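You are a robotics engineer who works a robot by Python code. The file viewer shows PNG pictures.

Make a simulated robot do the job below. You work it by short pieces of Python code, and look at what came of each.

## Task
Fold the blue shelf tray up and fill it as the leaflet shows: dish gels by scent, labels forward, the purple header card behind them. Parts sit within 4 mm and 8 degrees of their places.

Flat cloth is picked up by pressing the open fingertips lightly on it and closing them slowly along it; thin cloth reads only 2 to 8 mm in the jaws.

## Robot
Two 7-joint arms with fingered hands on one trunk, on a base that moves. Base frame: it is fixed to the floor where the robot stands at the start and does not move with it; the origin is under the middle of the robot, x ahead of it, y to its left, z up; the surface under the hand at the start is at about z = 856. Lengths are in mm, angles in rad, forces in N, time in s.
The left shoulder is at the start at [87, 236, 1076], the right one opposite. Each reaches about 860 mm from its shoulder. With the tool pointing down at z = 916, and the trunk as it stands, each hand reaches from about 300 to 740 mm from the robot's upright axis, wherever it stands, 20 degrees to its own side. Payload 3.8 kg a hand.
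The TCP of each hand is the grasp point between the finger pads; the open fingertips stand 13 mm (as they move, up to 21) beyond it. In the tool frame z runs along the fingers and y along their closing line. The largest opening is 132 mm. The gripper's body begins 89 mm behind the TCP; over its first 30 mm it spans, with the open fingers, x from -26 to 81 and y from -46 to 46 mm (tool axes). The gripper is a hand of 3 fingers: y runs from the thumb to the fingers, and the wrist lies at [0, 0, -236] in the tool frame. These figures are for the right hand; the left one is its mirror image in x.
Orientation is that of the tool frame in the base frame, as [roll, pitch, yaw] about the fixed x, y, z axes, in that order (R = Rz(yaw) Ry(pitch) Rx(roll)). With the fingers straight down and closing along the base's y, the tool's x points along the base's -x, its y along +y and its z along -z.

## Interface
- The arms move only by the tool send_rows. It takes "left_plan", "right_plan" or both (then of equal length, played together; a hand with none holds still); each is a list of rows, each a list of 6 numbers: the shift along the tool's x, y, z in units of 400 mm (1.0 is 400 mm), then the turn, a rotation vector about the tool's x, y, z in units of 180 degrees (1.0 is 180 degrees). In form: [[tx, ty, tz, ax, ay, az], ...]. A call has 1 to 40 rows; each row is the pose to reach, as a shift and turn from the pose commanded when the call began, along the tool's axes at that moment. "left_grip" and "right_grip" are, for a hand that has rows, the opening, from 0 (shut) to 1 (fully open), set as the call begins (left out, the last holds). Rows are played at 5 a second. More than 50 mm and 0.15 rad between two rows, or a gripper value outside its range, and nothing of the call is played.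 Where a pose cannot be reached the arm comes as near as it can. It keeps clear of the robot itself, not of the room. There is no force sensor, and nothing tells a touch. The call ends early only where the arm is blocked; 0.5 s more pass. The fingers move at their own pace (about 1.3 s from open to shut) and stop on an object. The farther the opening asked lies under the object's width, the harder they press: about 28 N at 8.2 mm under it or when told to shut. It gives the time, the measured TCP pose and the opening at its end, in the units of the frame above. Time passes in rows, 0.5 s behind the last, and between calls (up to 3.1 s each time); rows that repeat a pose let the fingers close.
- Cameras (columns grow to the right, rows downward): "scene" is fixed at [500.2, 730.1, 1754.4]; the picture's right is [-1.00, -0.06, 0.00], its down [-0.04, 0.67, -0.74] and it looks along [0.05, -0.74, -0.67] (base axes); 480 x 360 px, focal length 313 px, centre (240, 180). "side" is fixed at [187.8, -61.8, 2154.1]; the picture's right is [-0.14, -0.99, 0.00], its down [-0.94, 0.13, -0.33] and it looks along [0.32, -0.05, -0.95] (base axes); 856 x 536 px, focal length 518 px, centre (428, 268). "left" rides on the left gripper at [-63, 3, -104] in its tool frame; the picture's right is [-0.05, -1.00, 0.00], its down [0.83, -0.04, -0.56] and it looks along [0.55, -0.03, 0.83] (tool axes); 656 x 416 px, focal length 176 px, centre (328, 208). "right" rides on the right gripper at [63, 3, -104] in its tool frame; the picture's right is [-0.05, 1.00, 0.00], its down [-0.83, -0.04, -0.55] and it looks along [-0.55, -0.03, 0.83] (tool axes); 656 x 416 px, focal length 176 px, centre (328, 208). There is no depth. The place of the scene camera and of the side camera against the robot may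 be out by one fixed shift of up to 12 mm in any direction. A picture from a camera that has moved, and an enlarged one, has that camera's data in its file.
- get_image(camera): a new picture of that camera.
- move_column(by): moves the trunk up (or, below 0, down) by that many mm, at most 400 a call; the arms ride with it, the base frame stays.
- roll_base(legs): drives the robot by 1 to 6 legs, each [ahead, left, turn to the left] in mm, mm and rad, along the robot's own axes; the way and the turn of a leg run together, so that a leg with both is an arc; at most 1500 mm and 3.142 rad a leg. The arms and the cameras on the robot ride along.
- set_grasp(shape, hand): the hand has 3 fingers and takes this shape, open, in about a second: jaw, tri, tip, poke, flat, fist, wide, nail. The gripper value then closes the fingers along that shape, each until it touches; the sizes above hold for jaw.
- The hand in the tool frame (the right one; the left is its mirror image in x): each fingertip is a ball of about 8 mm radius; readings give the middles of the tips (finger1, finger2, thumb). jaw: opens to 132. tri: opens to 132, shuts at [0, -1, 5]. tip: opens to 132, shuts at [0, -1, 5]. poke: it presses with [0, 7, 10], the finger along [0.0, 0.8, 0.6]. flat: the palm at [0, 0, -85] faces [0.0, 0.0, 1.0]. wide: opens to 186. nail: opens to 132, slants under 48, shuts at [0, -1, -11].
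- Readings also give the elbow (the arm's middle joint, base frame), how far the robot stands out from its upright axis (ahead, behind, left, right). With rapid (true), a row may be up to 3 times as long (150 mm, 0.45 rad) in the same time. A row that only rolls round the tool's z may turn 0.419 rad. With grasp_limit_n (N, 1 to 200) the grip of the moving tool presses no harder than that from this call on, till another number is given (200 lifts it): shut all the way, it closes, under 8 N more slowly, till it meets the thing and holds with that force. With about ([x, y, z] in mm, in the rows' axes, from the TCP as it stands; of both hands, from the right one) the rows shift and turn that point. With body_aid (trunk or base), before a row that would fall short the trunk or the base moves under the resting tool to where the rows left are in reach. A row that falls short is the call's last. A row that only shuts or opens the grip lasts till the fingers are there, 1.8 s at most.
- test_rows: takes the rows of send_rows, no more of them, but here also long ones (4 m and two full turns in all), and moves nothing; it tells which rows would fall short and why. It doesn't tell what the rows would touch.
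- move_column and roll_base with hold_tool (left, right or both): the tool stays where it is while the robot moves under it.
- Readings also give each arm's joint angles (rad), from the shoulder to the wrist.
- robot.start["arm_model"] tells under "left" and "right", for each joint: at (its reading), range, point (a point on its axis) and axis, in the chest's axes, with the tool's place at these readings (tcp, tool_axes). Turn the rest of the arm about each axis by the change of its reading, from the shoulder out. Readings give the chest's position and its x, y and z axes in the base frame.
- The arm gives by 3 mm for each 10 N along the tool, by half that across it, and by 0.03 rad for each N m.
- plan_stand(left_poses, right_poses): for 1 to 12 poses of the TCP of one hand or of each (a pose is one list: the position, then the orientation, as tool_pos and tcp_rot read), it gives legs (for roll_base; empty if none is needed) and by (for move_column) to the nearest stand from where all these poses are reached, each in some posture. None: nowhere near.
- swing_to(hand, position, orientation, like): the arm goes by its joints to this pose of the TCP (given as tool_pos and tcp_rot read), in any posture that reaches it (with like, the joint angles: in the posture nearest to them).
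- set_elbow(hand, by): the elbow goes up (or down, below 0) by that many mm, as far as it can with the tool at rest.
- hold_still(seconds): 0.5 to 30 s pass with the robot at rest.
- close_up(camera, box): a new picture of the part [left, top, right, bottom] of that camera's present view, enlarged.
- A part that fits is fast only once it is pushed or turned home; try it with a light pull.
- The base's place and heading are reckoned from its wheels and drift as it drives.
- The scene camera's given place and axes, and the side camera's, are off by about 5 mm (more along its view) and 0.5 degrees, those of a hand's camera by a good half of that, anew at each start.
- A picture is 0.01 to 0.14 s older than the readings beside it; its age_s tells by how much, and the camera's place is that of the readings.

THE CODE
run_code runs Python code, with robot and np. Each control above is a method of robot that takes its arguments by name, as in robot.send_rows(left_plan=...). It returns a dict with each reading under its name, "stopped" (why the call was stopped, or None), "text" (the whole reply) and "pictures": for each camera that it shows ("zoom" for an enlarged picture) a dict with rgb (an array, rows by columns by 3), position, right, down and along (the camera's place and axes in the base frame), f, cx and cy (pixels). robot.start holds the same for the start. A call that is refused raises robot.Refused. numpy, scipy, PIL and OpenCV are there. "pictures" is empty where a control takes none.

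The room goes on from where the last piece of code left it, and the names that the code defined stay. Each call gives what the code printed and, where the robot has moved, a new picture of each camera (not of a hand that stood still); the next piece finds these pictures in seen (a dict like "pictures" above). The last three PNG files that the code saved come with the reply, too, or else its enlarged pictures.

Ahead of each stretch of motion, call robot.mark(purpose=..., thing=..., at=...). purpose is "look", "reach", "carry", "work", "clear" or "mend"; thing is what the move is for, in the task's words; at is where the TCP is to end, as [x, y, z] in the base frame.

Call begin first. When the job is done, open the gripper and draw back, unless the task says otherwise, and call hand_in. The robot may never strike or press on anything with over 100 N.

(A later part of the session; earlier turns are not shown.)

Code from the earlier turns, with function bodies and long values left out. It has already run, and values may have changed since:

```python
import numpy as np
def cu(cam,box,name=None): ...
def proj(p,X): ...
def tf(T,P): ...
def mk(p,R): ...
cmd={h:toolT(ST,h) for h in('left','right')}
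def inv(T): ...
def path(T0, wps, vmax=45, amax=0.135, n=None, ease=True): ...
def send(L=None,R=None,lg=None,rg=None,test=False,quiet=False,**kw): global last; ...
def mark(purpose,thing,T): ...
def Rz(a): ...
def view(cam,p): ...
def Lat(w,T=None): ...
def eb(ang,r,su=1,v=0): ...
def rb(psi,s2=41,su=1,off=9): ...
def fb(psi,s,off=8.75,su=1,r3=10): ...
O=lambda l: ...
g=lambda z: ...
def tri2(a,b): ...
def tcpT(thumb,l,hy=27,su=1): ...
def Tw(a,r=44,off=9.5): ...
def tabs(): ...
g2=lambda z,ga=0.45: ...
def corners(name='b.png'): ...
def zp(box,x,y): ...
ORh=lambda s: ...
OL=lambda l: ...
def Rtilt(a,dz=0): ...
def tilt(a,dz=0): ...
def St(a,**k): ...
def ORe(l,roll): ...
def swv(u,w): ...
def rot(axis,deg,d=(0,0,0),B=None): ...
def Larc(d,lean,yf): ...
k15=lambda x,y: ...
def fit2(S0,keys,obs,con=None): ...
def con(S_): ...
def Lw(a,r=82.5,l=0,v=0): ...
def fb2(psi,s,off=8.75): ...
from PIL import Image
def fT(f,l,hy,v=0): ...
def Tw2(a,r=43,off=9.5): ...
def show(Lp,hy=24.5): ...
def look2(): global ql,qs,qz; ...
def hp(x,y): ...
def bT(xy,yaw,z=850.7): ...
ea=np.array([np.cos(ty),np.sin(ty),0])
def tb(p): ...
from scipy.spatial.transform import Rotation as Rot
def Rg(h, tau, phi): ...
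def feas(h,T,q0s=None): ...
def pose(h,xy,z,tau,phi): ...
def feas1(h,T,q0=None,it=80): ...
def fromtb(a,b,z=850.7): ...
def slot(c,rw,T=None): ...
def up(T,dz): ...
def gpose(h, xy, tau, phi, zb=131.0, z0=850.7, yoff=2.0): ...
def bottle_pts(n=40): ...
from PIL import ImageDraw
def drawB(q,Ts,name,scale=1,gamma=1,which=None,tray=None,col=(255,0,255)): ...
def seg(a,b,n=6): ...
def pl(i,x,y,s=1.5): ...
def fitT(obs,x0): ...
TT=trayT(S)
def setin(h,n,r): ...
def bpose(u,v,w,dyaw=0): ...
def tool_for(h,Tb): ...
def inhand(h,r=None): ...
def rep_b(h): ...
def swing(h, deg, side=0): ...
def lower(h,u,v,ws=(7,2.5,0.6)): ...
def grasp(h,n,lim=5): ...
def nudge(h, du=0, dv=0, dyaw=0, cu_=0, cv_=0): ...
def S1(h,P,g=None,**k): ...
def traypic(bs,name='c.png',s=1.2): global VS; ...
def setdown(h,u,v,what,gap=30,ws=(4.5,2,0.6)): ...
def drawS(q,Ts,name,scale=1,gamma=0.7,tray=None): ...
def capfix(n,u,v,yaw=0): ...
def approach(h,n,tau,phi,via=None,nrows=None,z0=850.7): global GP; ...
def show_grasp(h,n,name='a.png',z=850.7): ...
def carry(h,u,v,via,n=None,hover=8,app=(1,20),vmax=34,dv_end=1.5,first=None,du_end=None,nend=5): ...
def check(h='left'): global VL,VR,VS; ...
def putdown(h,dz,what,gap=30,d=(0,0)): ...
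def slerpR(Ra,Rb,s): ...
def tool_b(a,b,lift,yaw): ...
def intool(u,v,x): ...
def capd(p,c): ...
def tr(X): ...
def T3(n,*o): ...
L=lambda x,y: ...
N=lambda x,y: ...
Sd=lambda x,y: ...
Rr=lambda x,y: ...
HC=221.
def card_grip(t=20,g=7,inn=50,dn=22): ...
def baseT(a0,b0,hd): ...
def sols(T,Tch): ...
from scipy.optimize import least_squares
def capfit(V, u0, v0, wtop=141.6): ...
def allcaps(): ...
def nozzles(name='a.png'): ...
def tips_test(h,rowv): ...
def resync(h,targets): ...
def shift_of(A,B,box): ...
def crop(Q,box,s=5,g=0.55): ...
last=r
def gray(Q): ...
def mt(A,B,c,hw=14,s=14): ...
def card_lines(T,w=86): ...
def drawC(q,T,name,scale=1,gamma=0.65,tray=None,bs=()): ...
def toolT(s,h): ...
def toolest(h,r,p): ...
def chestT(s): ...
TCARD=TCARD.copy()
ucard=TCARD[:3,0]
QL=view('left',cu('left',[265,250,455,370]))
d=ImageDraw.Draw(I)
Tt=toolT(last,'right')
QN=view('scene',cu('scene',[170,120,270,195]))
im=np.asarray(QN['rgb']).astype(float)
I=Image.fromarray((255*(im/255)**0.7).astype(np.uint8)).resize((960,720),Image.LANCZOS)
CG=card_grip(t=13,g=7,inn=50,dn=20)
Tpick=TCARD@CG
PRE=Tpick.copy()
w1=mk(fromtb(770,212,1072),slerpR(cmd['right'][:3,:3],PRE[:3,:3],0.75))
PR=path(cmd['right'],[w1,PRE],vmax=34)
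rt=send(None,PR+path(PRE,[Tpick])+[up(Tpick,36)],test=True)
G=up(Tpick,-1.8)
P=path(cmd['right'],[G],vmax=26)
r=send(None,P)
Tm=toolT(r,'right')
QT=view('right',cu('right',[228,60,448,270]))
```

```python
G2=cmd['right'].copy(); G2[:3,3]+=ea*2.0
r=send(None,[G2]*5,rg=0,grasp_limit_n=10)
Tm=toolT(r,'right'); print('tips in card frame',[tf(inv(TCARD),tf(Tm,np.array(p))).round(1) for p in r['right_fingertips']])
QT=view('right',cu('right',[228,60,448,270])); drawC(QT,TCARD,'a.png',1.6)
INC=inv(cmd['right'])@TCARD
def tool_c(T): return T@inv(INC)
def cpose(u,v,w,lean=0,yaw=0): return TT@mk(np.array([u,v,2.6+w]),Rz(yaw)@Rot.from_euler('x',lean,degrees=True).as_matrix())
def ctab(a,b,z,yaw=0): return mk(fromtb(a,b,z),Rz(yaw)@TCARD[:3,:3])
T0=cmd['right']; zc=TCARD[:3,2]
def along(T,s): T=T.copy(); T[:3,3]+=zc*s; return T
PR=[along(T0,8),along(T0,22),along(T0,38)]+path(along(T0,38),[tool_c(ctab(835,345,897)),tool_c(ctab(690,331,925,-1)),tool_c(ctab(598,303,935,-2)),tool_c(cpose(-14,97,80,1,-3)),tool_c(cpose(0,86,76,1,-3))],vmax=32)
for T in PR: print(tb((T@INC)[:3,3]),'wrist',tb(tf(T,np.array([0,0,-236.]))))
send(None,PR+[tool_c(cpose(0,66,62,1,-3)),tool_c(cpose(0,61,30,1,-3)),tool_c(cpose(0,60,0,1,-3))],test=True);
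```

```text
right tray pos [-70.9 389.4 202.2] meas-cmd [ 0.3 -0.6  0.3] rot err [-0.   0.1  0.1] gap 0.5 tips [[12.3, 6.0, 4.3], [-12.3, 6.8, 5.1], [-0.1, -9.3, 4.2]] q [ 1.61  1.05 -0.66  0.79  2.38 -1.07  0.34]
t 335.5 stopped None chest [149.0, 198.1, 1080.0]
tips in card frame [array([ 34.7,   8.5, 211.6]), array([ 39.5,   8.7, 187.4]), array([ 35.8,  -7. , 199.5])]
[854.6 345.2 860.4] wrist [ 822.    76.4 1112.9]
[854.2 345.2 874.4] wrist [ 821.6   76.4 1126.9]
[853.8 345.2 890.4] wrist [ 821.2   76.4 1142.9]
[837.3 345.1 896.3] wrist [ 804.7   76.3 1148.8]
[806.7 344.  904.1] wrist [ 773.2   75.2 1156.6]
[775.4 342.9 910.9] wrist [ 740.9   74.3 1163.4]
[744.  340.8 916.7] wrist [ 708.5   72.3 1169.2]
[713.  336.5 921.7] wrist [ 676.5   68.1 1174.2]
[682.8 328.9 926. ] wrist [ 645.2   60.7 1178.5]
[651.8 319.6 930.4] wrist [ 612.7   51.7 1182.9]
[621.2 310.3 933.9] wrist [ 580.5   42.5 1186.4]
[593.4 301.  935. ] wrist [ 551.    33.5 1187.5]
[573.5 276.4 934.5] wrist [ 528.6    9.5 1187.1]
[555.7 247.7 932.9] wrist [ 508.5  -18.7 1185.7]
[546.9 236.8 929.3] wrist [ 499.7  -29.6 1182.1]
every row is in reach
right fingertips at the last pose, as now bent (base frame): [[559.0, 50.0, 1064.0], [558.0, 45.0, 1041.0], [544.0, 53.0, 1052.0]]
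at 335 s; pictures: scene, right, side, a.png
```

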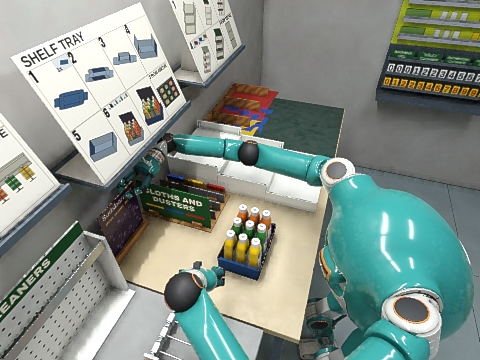

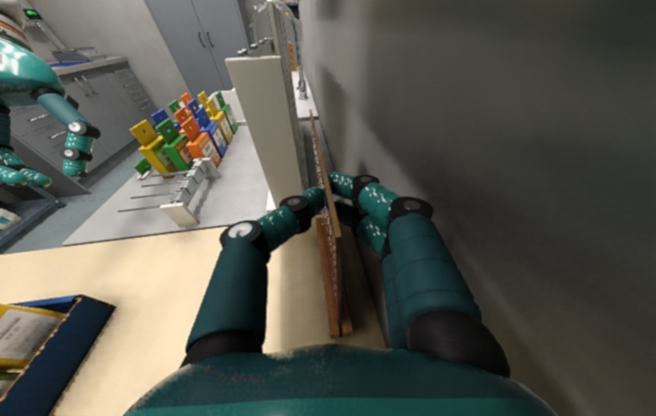

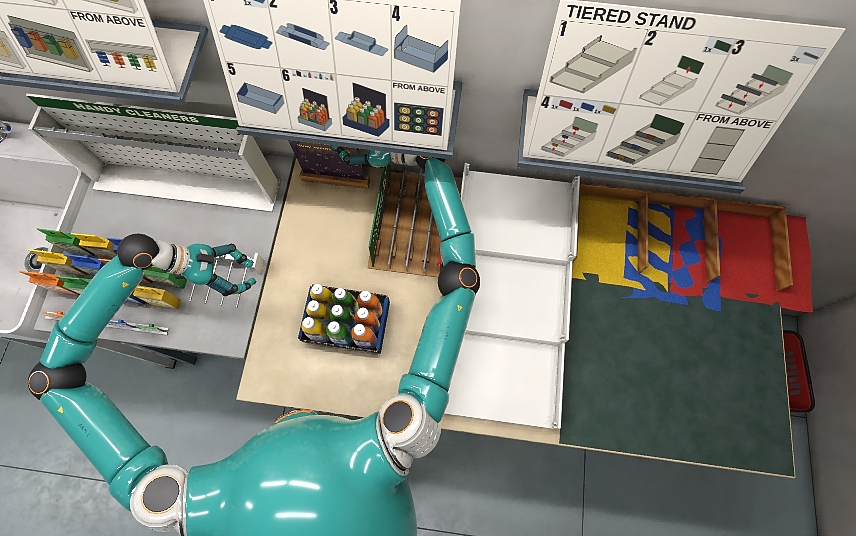

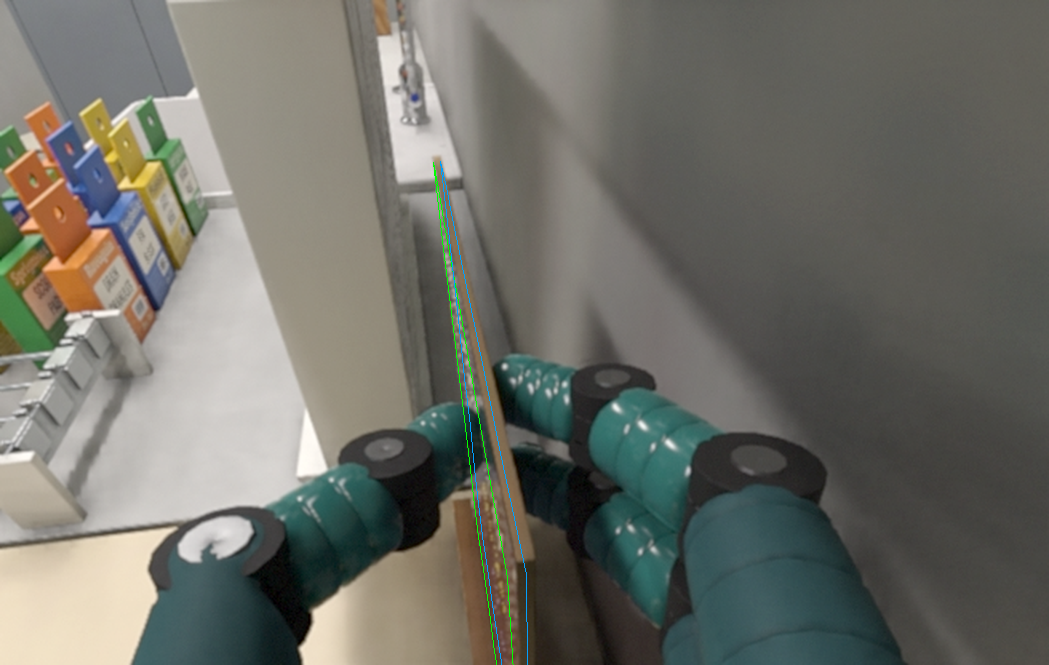

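```python
mark('carry','purple header card',tool_c(cpose(0,60,0)))
r=send(None,PR[:3]); print('elbow',tb(r['right_elbow']))
INCm=inv(Tm)@TCARD
Tcd=toolT(r,'right')@INCm; print(tb(Tcd[:3,3]))
QT=view('right',cu('right',[198,90,478,350])); drawC(QT,Tcd,'a.png',1.6)
QN=view('scene',cu('scene',[70,155,210,260])); drawC(QN,Tcd,'c.png',2)
QL=view('left',cu('left',[400,120,650,310])); drawC(QL,Tcd,'b.png',1.8)
```

```text
right tray pos [-71.2 389.  240.5] meas-cmd [0.  0.1 0.7] rot err [-0.   0.1  0. ] gap 1.2 tips [[12.3, 6.0, 4.3], [-12.3, 6.8, 5.1], [-0.3, -9.0, 3.0]] q [ 1.69  1.06 -0.66  0.76  2.35 -1.11  0.4 ]
t 336.5 stopped None chest [148.9, 198.1, 1080.0]
elbow [ 542.4  -20.  1075.5]
[854.4 345.7 890.7]
at 337 s; pictures: scene, right, side, a.png, c.png, b.png
```

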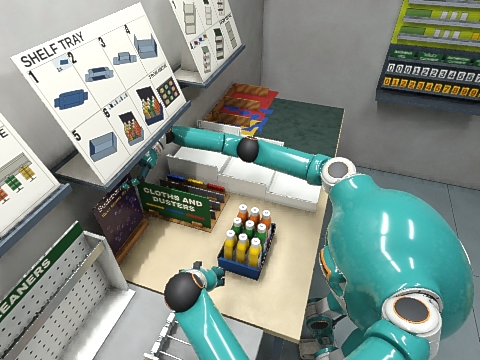

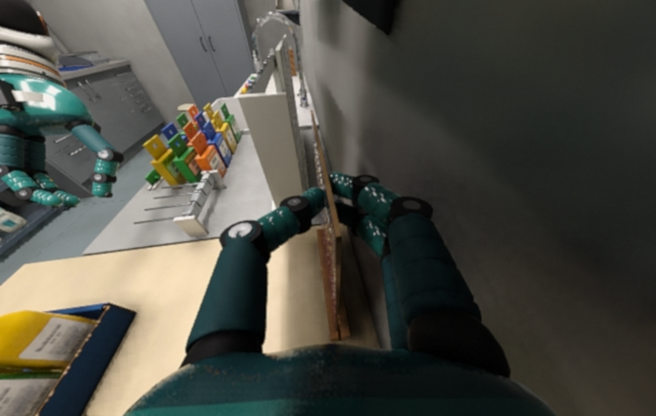

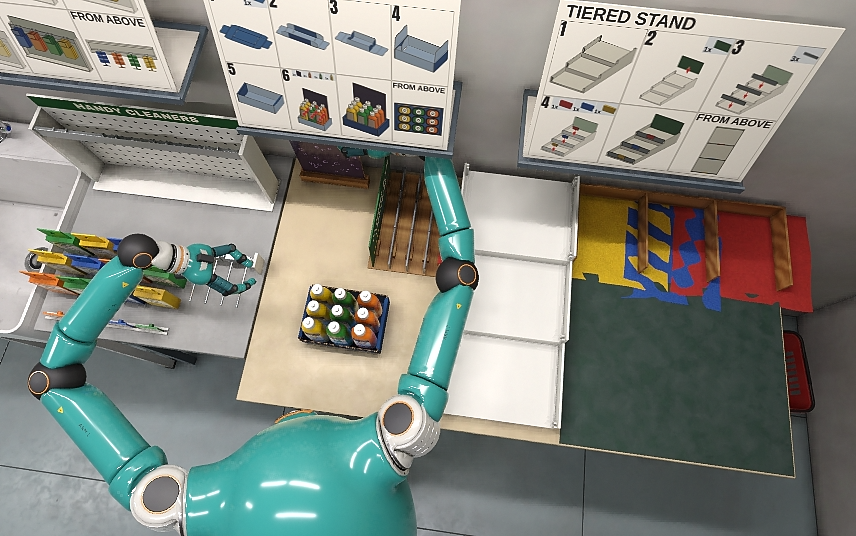

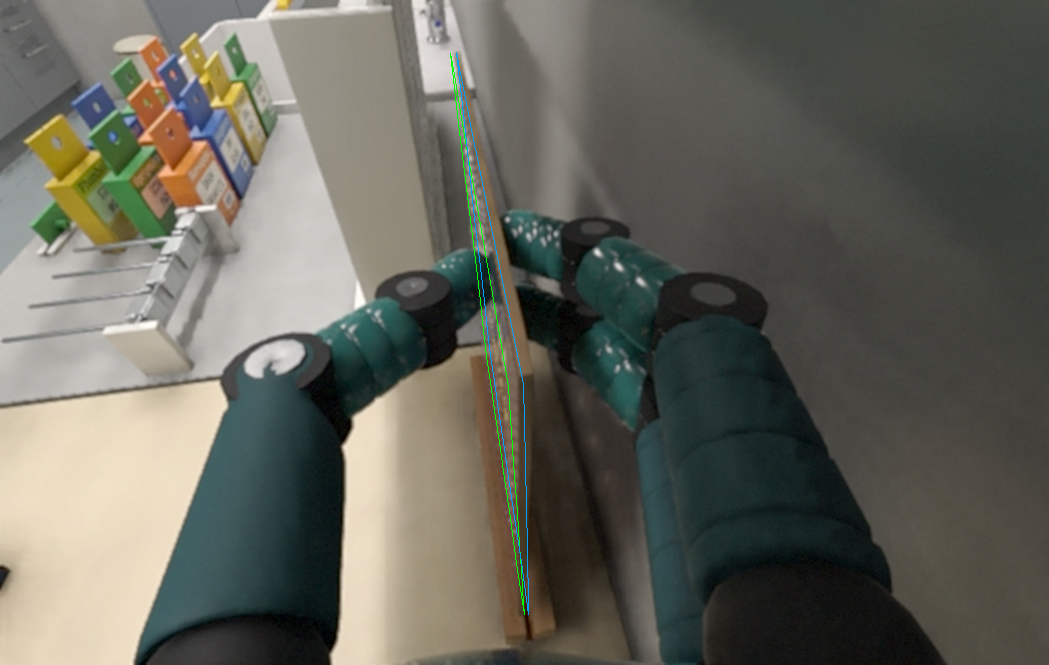

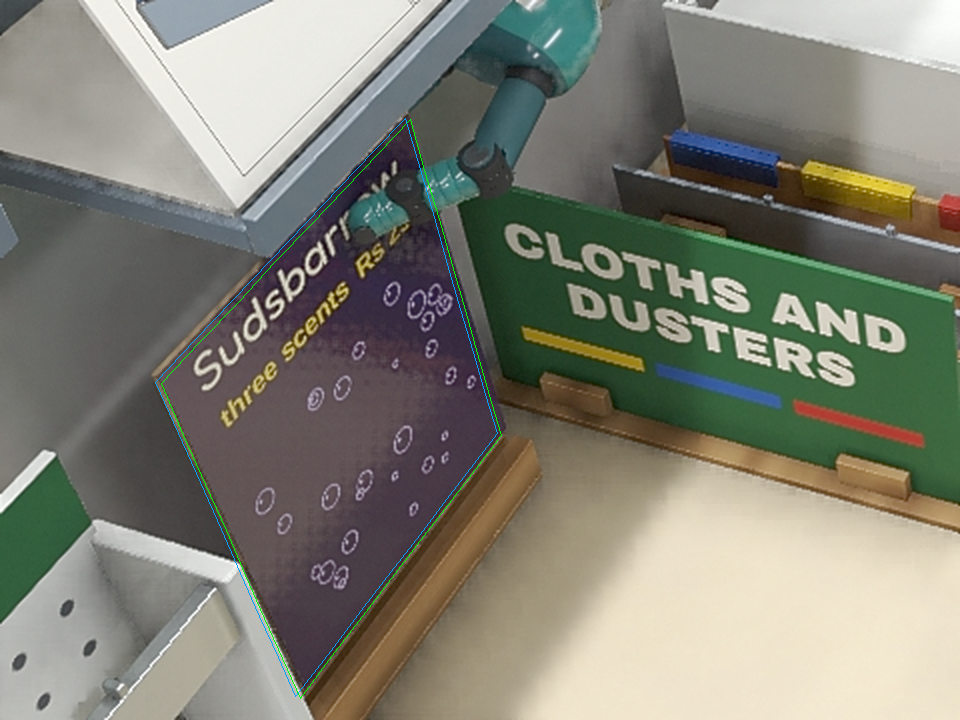

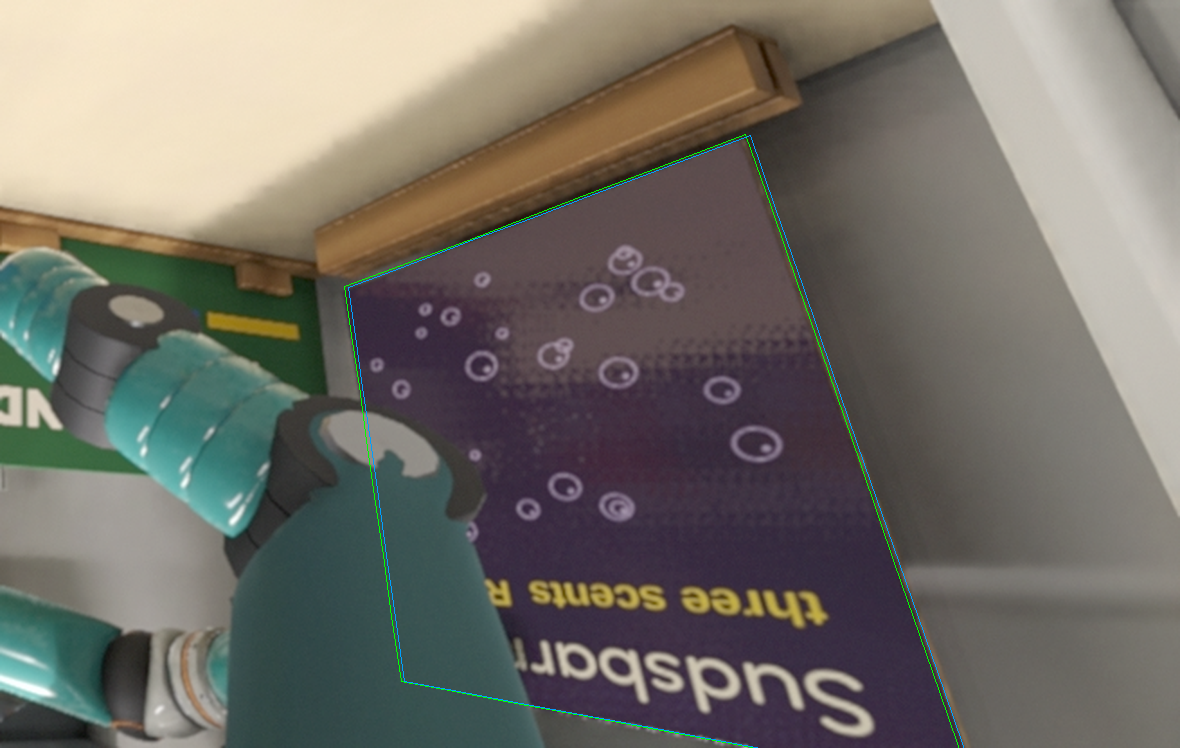

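```python
INC=INCm.copy()
PR2=path(cmd['right'],[tool_c(ctab(835,345,897)),tool_c(ctab(690,331,925,-0.5)),tool_c(ctab(598,303,935,-1)),tool_c(cpose(-14,95,78,1,-0.5)),tool_c(cpose(0,80,68,1,-0.5))],vmax=30)
rt=send(None,PR2,test=True)
if 'every row is in reach' in rt['text']:
    r=send(None,PR2); print('elbow',tb(r['right_elbow']))
def card_now(): return toolT(last,'right')@INC
def rep_c():
    D=inv(TT)@card_now(); print('card bottom',D[:3,3].round(1),'rot',np.degrees(Rot.from_matrix(D[:3,:3]).as_rotvec()).round(2))
def check_c():
    global CR,CL,CS
    Tcd=card_now()
    CR=view('right',cu('right',[198,90,478,350])); drawC(CR,Tcd,'a.png',1.8,tray=TT)
    CL=view('left',cu('left',[230,100,450,340])); drawC(CL,Tcd,'b.png',1.8,tray=TT)
    CS=view('side',cu('side',[280,235,420,325])); drawC(CS,Tcd,'c.png',1.4,tray=TT)
rep_c(); check_c()
```

```text
every row is in reach
right fingertips at the last pose, as now bent (base frame): [[579.0, 44.0, 1132.0], [578.0, 38.0, 1109.0], [564.0, 46.0, 1121.0]]
right tray pos [ 42.2  78.5 272.4] meas-cmd [1.3 0.6 1.3] rot err [ 0.1  0.2 -0.1] gap 1.0 tips [[12.3, 6.0, 4.3], [-11.9, 6.3, 4.7], [-0.3, -9.0, 3.0]] q [ 0.1   1.48  0.81  2.25  2.25 -0.7   1.11]
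t 340.2 stopped None chest [148.9, 198.0, 1080.2]
elbow [ 361.3 -264.7 1050.3]
card bottom [ 0.5 80.9 72. ] rot [ 1.06  0.23 -0.56]
at 340 s; pictures: scene, right, side, a.png, b.png, c.png
```

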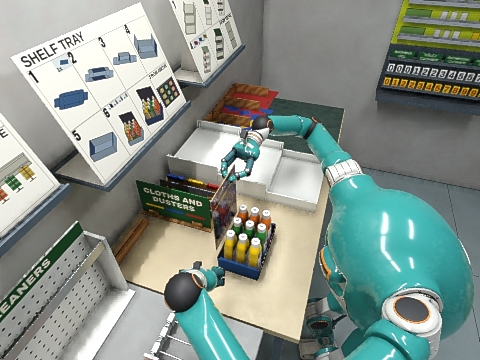

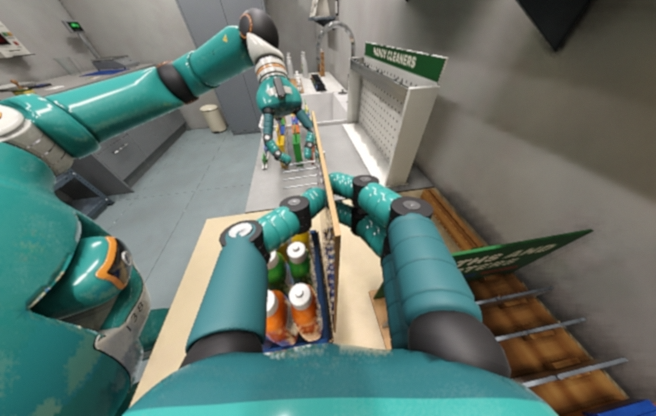

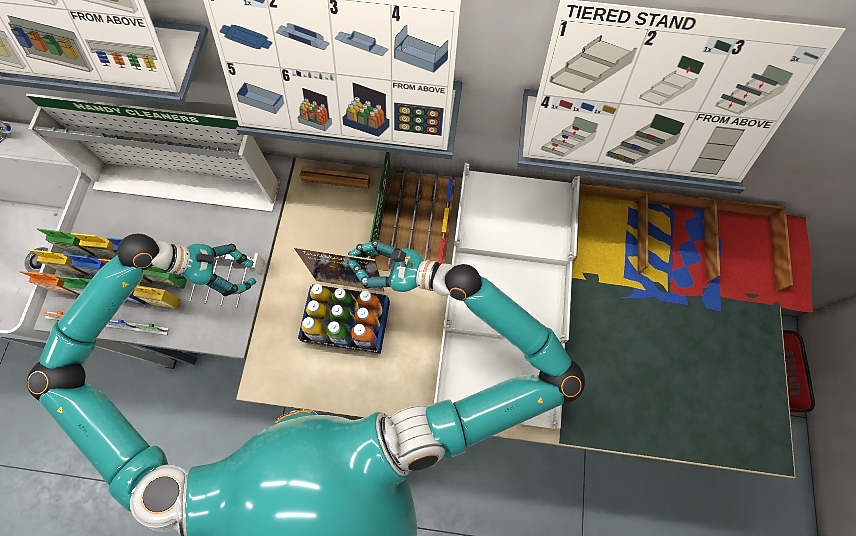

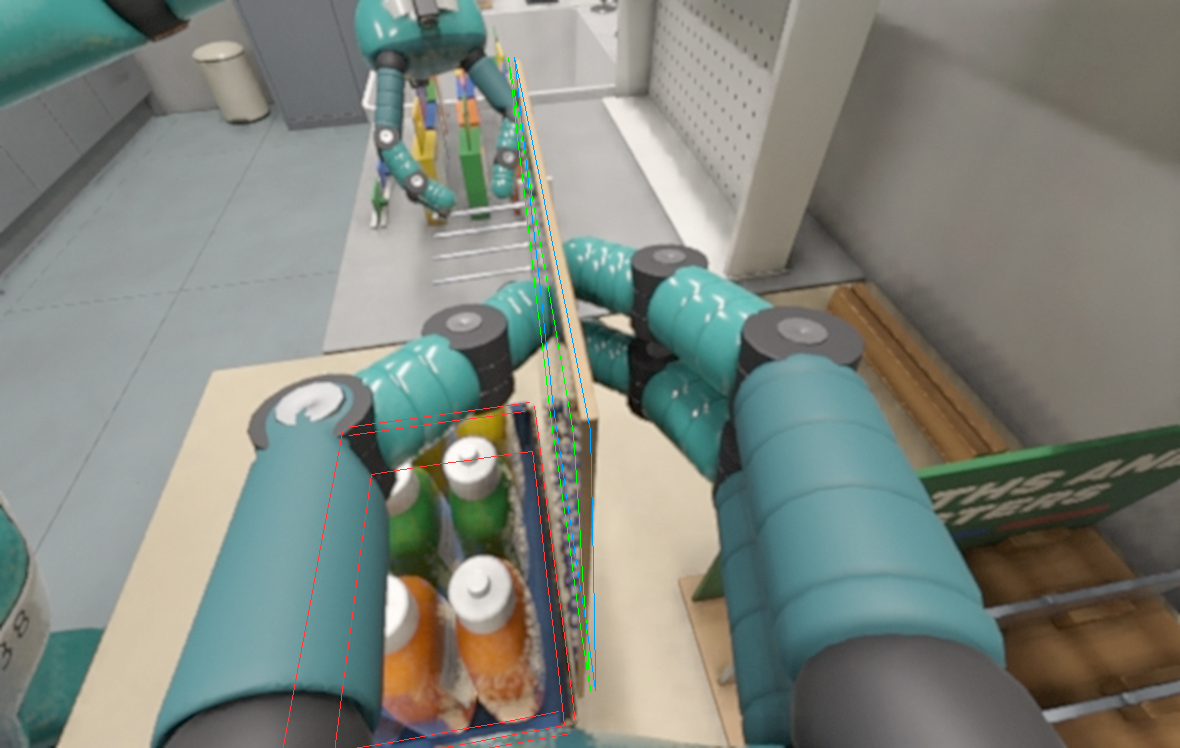

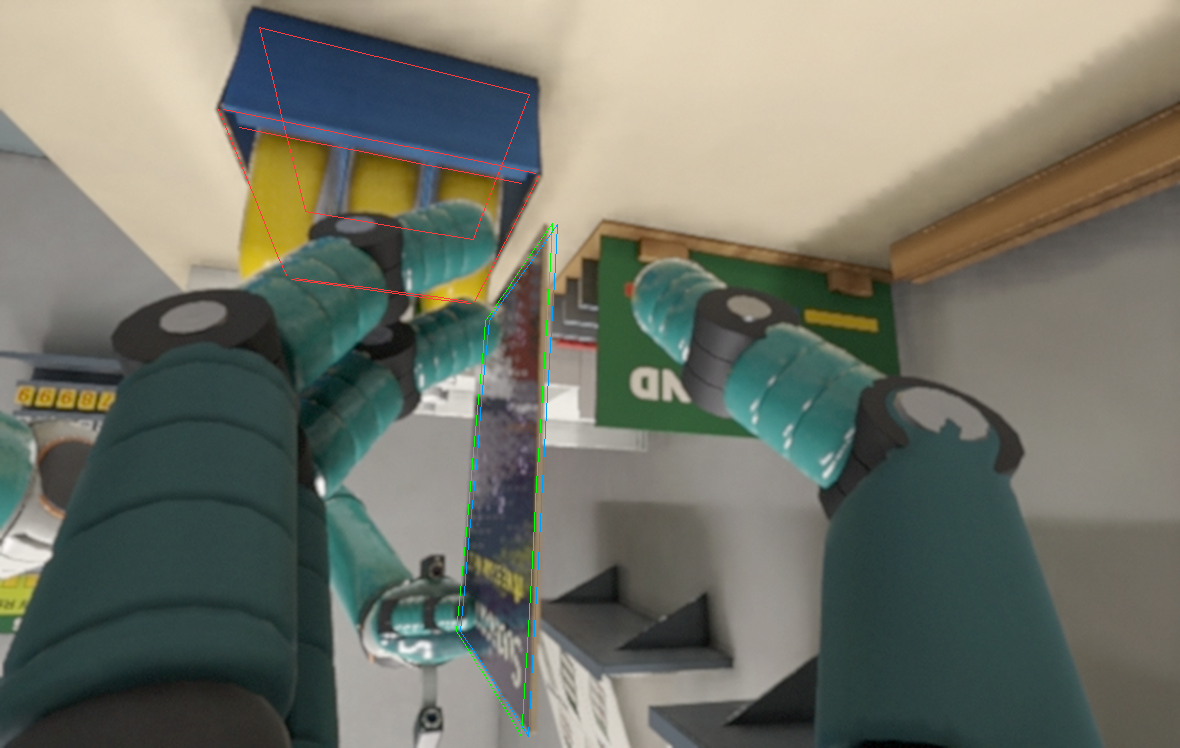

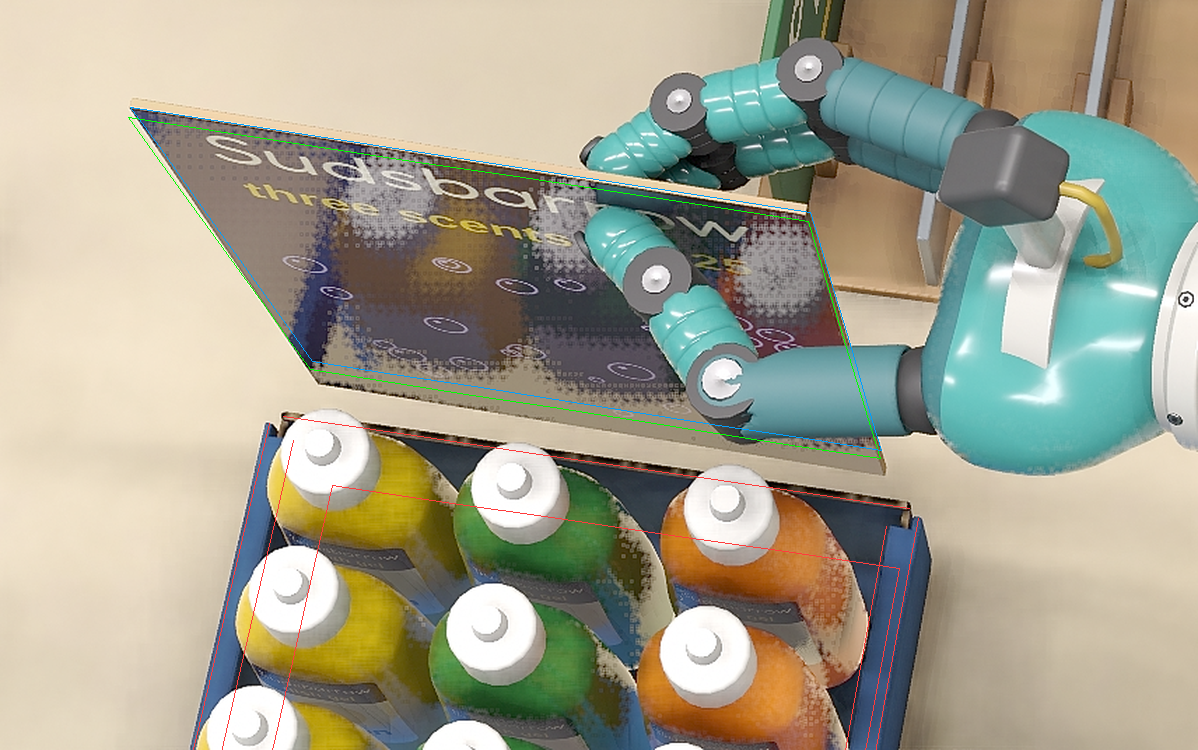

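```python
Tcd=card_now()
def zoom_at(cam,X,hw):
    V=view(cam,robot.get_image(camera=cam)['pictures'][cam]); p=proj(V,X); H,W=np.asarray(V['rgb']).shape[:2]; hh=hw*H/W
    return view(cam,cu(cam,[int(p[0]-hw),int(p[1]-hh),int(p[0]+hw),int(p[1]+hh)]))
def corner_tiles(specs,T,name,ncol=4,half=15):
    global ZT
    ZT=[];tiles=[]
    for cam,pt in specs:
        X=tf(T,np.array(pt,float)); V=zoom_at(cam,X,30); c=proj(V,X)
        sc=V['f']/np.linalg.norm(X-np.array(V['position'])); h=int(half*sc); x0,y0=int(c[0])-h,int(c[1])-h
        im=np.asarray(V['rgb']).astype(float); I=Image.fromarray((255*(im/255)**0.6).astype(np.uint8)).transform((300,300),Image.EXTENT,(x0,y0,x0+2*h,y0+2*h),Image.BICUBIC)
        d=ImageDraw.Draw(I); k=300/(2*h); cc=(c-np.array([x0,y0]))*k; d.ellipse([cc[0]-3,cc[1]-3,cc[0]+3,cc[1]+3],outline=(0,255,0)); d.text((3,3),cam+str(pt),fill=(255,0,0))
        ZT.append((V,np.array([x0,y0]),k,pt)); tiles.append(np.asarray(I))
    while len(tiles)%ncol: tiles.append(np.zeros_like(tiles[0]))
    Image.fromarray(np.vstack([np.hstack(tiles[i:i+ncol]) for i in range(0,len(tiles),ncol)])).save(name)
C4=[(-86,-1.3,221),(86,-1.3,221),(-86,-1.3,0),(86,-1.3,0)]
corner_tiles([('side',p) for p in C4]+[('scene',p) for p in C4[:3]]+[('right',C4[3])]+[('left',C4[0]),('left',C4[2]),('right',C4[0]),('right',C4[1])],Tcd,'a.png')
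```

```text
at 340 s; pictures: a.png
```

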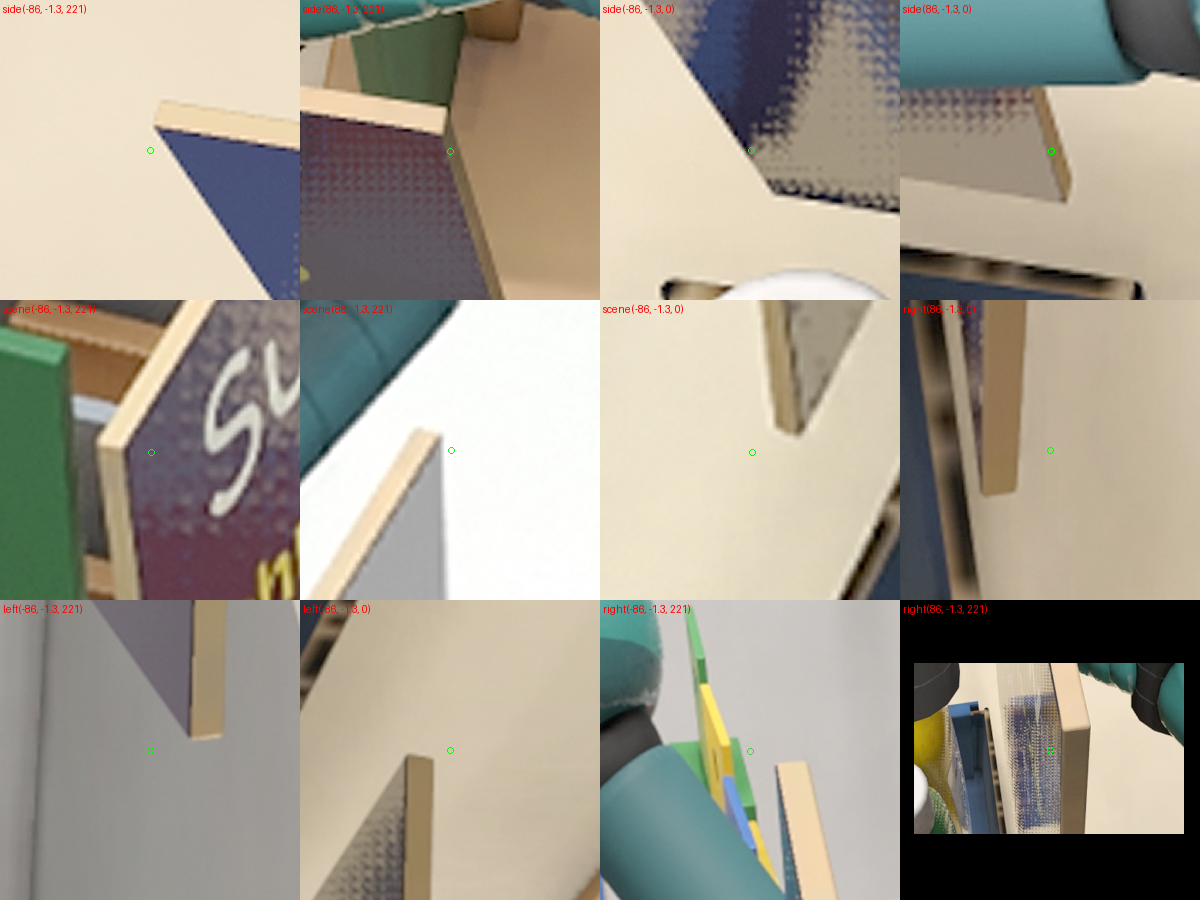

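```python
obsz=[(154,126),(444,134),(775,193),(1066,202),(124,449),(441,435),(801,433),(983,495),(190,739),(407,755),(776,764),(1063,729)]
def fit_card(obsz,T0,wts=None,size=True,ncol=4):
    O_=[]
    for i,o in enumerate(obsz):
        if o is None: continue
        V,org,k,pt=ZT[i]; px=org+(np.array(o)-np.array([300*(i%ncol),300*(i//ncol)]))/k; O_.append((V,px,pt,1 if wts is None else wts[i]))
    def Tof(x): return T0@mk(x[:3],Rot.from_rotvec(x[3:6]/100).as_matrix())
    def res(x):
        T=Tof(x); r_=[]
        for V,px,pt,w in O_:
            X=tf(T,np.array([np.sign(pt[0])*(86+x[6]),pt[1],(HC+x[7]) if pt[2]>100 else 0])); sc=V['f']/((X-np.array(V['position']))@np.array(V['along']))
            r_+=list(w*(proj(V,X)-px)/sc)
        return np.r_[r_,x[6:]*(0.2 if size else 30)]
    f=least_squares(res,np.zeros(8)); T=Tof(f.x); D=inv(TT)@T
    print('bottom',D[:3,3].round(1),'rot',np.degrees(Rot.from_matrix(D[:3,:3]).as_rotvec()).round(2),'size',f.x[6:].round(1)); print(f.fun[:-2].reshape(-1,2).round(1).tolist())
    return T
Tfit=fit_card(obsz,Tcd,wts=[1.5]*4+[0.6]*3+[0.7,0.6,0.6,0.7,0.7])
for p in [(-86,0,0),(86,0,0),(-86,0,221),(86,0,221)]: print(tf(inv(TT),tf(Tfit,np.array(p,float))).round(1))
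```

```text
bottom [ 3.4 76.1 73.3] rot [-0.65 -0.69 -1.16] size [-0.2 -0.7]
[[0.2, 0.0], [-0.2, -0.0], [-0.1, -0.0], [0.1, -0.0], [0.0, 0.3], [-0.1, 0.1], [0.1, 0.4], [0.3, 0.1], [-0.2, -0.0], [-0.2, 0.2], [0.4, -0.5], [-0.3, 0.1]]
[-82.5  77.9  72.3]
[89.4 74.4 74.4]
[-85.2  80.4 293.3]
[ 86.8  76.9 295.4]
at 340 s; pictures: none, as the robot has not moved
```

```python
HC=220.3
INC=inv(toolT(last,'right'))@Tfit
e=toolT(last,'right')[:3,3]-cmd['right'][:3,3]
def tc(u,v,w,lean=0,yaw=0,k=0.5):
    T=tool_c(cpose(u,v,w,lean,yaw)); T[:3,3]-=k*e; return T
P=path(cmd['right'],[tc(0,62.8,61,0.3)],n=3)
r=send(None,P); rep_c()
C4=[(-86,-1.3,HC),(86,-1.3,HC),(-86,-1.3,0),(86,-1.3,0)]
SPEC=[('side',p) for p in C4]+[('scene',p) for p in C4[:3]]+[('right',C4[3])]+[('left',C4[0]),('left',C4[2]),('right',C4[0]),('right',C4[1])]
Tcd=card_now(); corner_tiles(SPEC,Tcd,'a.png')
CS=view('side',cu('side',[280,245,420,335])); drawC(CS,Tcd,'c.png',1.4,tray=TT)
```

```text
right tray pos [ 40.   62.9 261.8] meas-cmd [-0.5  0.6  0.2] rot err [0.  0.1 0.1] gap 1.0 tips [[12.3, 6.0, 4.3], [-11.9, 6.3, 4.7], [-0.3, -9.0, 3.0]] q [ 0.08  1.43  0.81  2.31  2.23 -0.68  1.1 ]
t 341.3 stopped None chest [148.9, 198.0, 1080.2]
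card bottom [-1.6 63.1 63.3] rot [0.33 0.11 0.15]
at 341 s; pictures: scene, right, side, a.png, c.png
```

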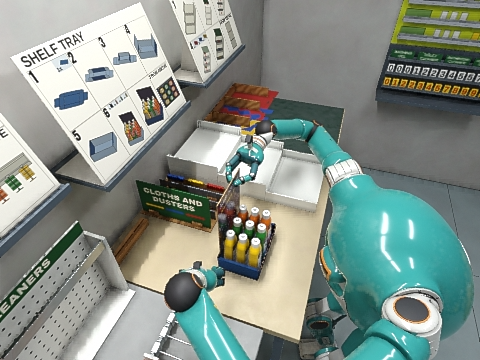

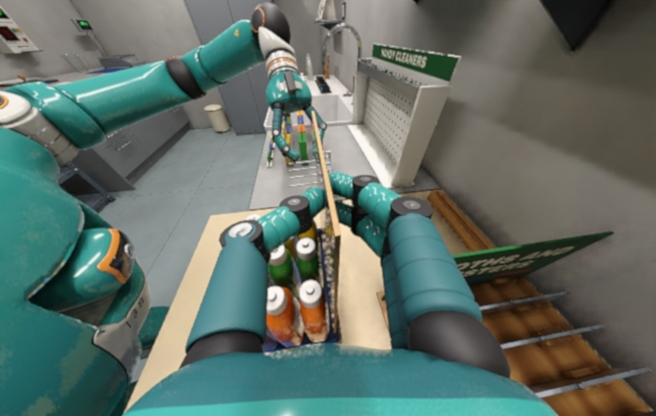

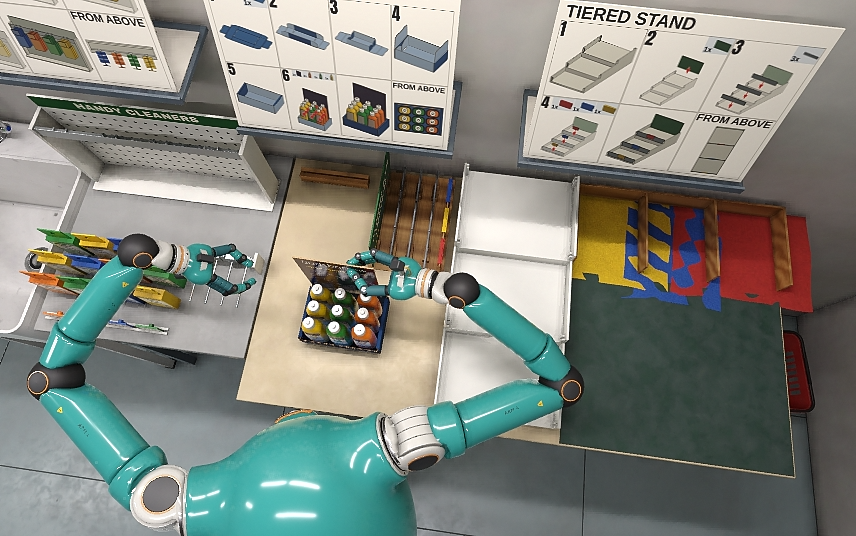

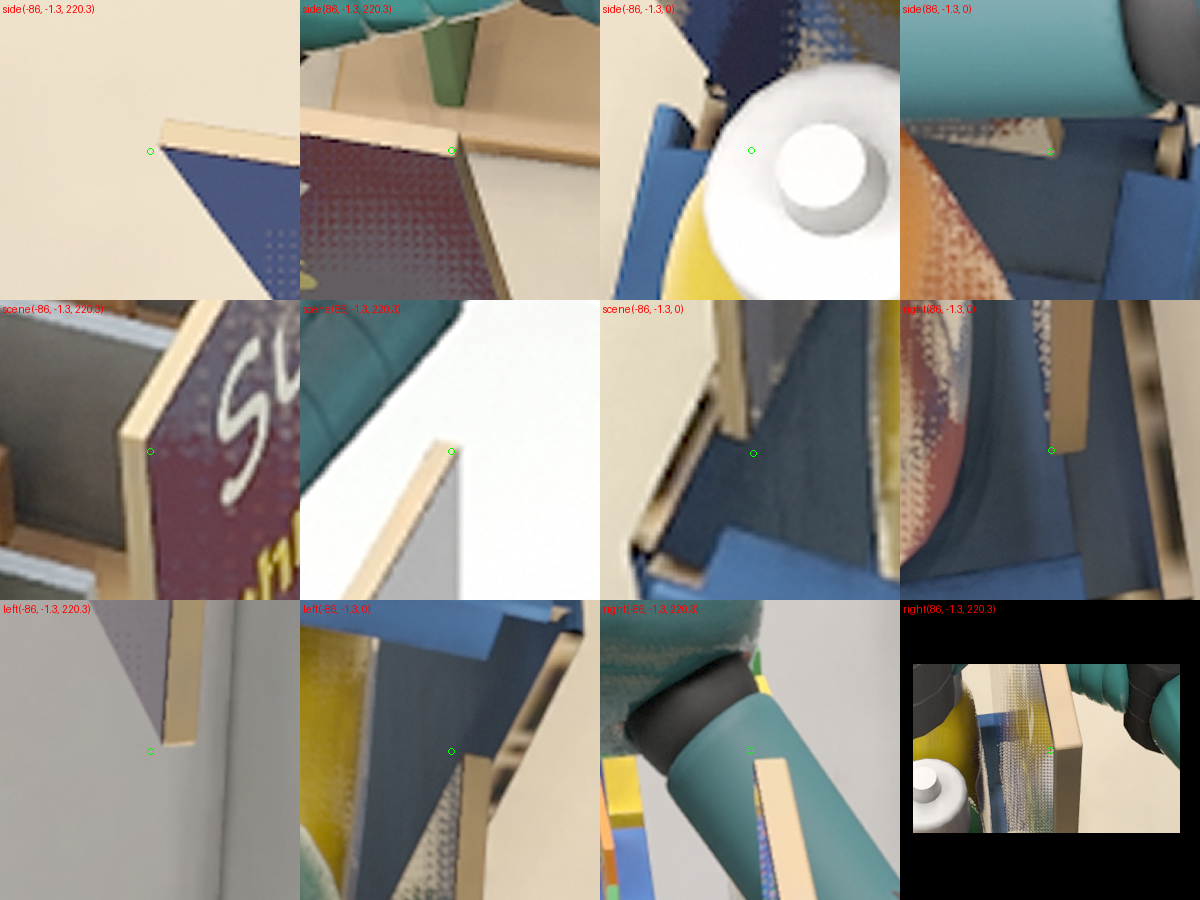

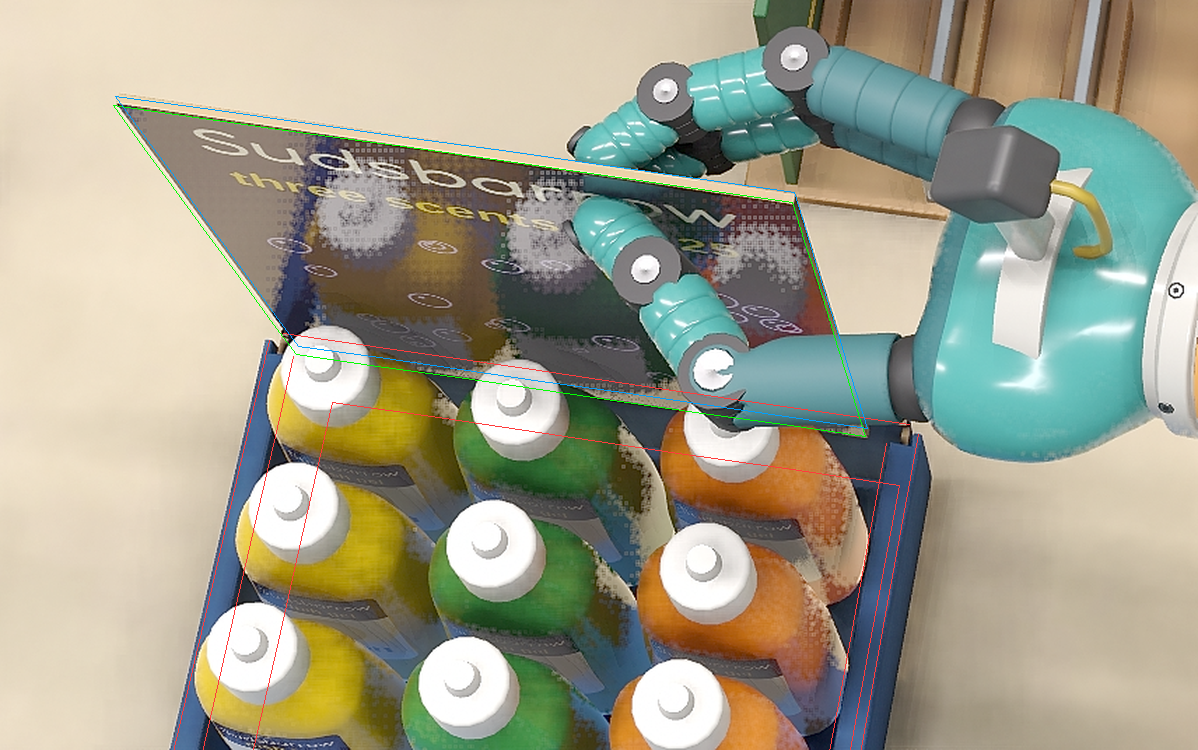

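```python
obsz=[(160,146),(455,157),None,(1054,157),(145,438),(461,448),(748,441),(1051,454),(163,745),(464,756),(754,759),(1057,749)]
WT=[1.5]*4+[0.6]*3+[0.7,0.6,0.6,0.7,0.7]
Tfit=fit_card(obsz,Tcd,wts=WT,size=False)
INC=inv(toolT(last,'right'))@Tfit
e=toolT(last,'right')[:3,3]-cmd['right'][:3,3]
P=[tc(0,62.6,52,0.3,k=1),tc(0,62.0,38,0.4,k=1),tc(0,61.2,22,0.5,k=1),tc(0,60.6,10,0.6,k=1),tc(0,60.4,4,0.6,k=1)]
r=send(None,P); rep_c()
Tcd=card_now(); corner_tiles(SPEC,Tcd,'a.png')
CS=view('side',cu('side',[280,255,420,345])); drawC(CS,Tcd,'c.png',1.4,tray=TT)
CL=view('left',cu('left',[270,110,400,280])); drawC(CL,Tcd,'b.png',1.8,tray=TT)
```

```text
bottom [-1.1 63.4 63.2] rot [ 0.36  0.16 -0.25] size [-0. -0.]
[[-0.2, -0.2], [0.2, -0.1], [0.1, -0.2], [0.0, 0.4], [-0.2, 0.1], [-0.1, 0.3], [-0.1, 0.2], [-0.2, 0.1], [-0.3, -0.1], [0.3, -0.4], [-0.7, 0.5]]
right tray pos [ 42.1  59.4 205.1] meas-cmd [1.1 0.7 0. ] rot err [-0.2 -0.   0.1] gap 1.0 tips [[12.3, 6.0, 4.3], [-11.9, 6.3, 4.7], [-0.3, -9.0, 3.0]] q [ 0.05  1.31  0.68  2.37  2.16 -0.65  0.98]
t 342.6 stopped None chest [148.9, 198.0, 1080.2]
card bottom [ 1.6 59.7  6.4] rot [ 0.4  -0.01  0.09]
at 343 s; pictures: scene, right, side, a.png, c.png, b.png
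```

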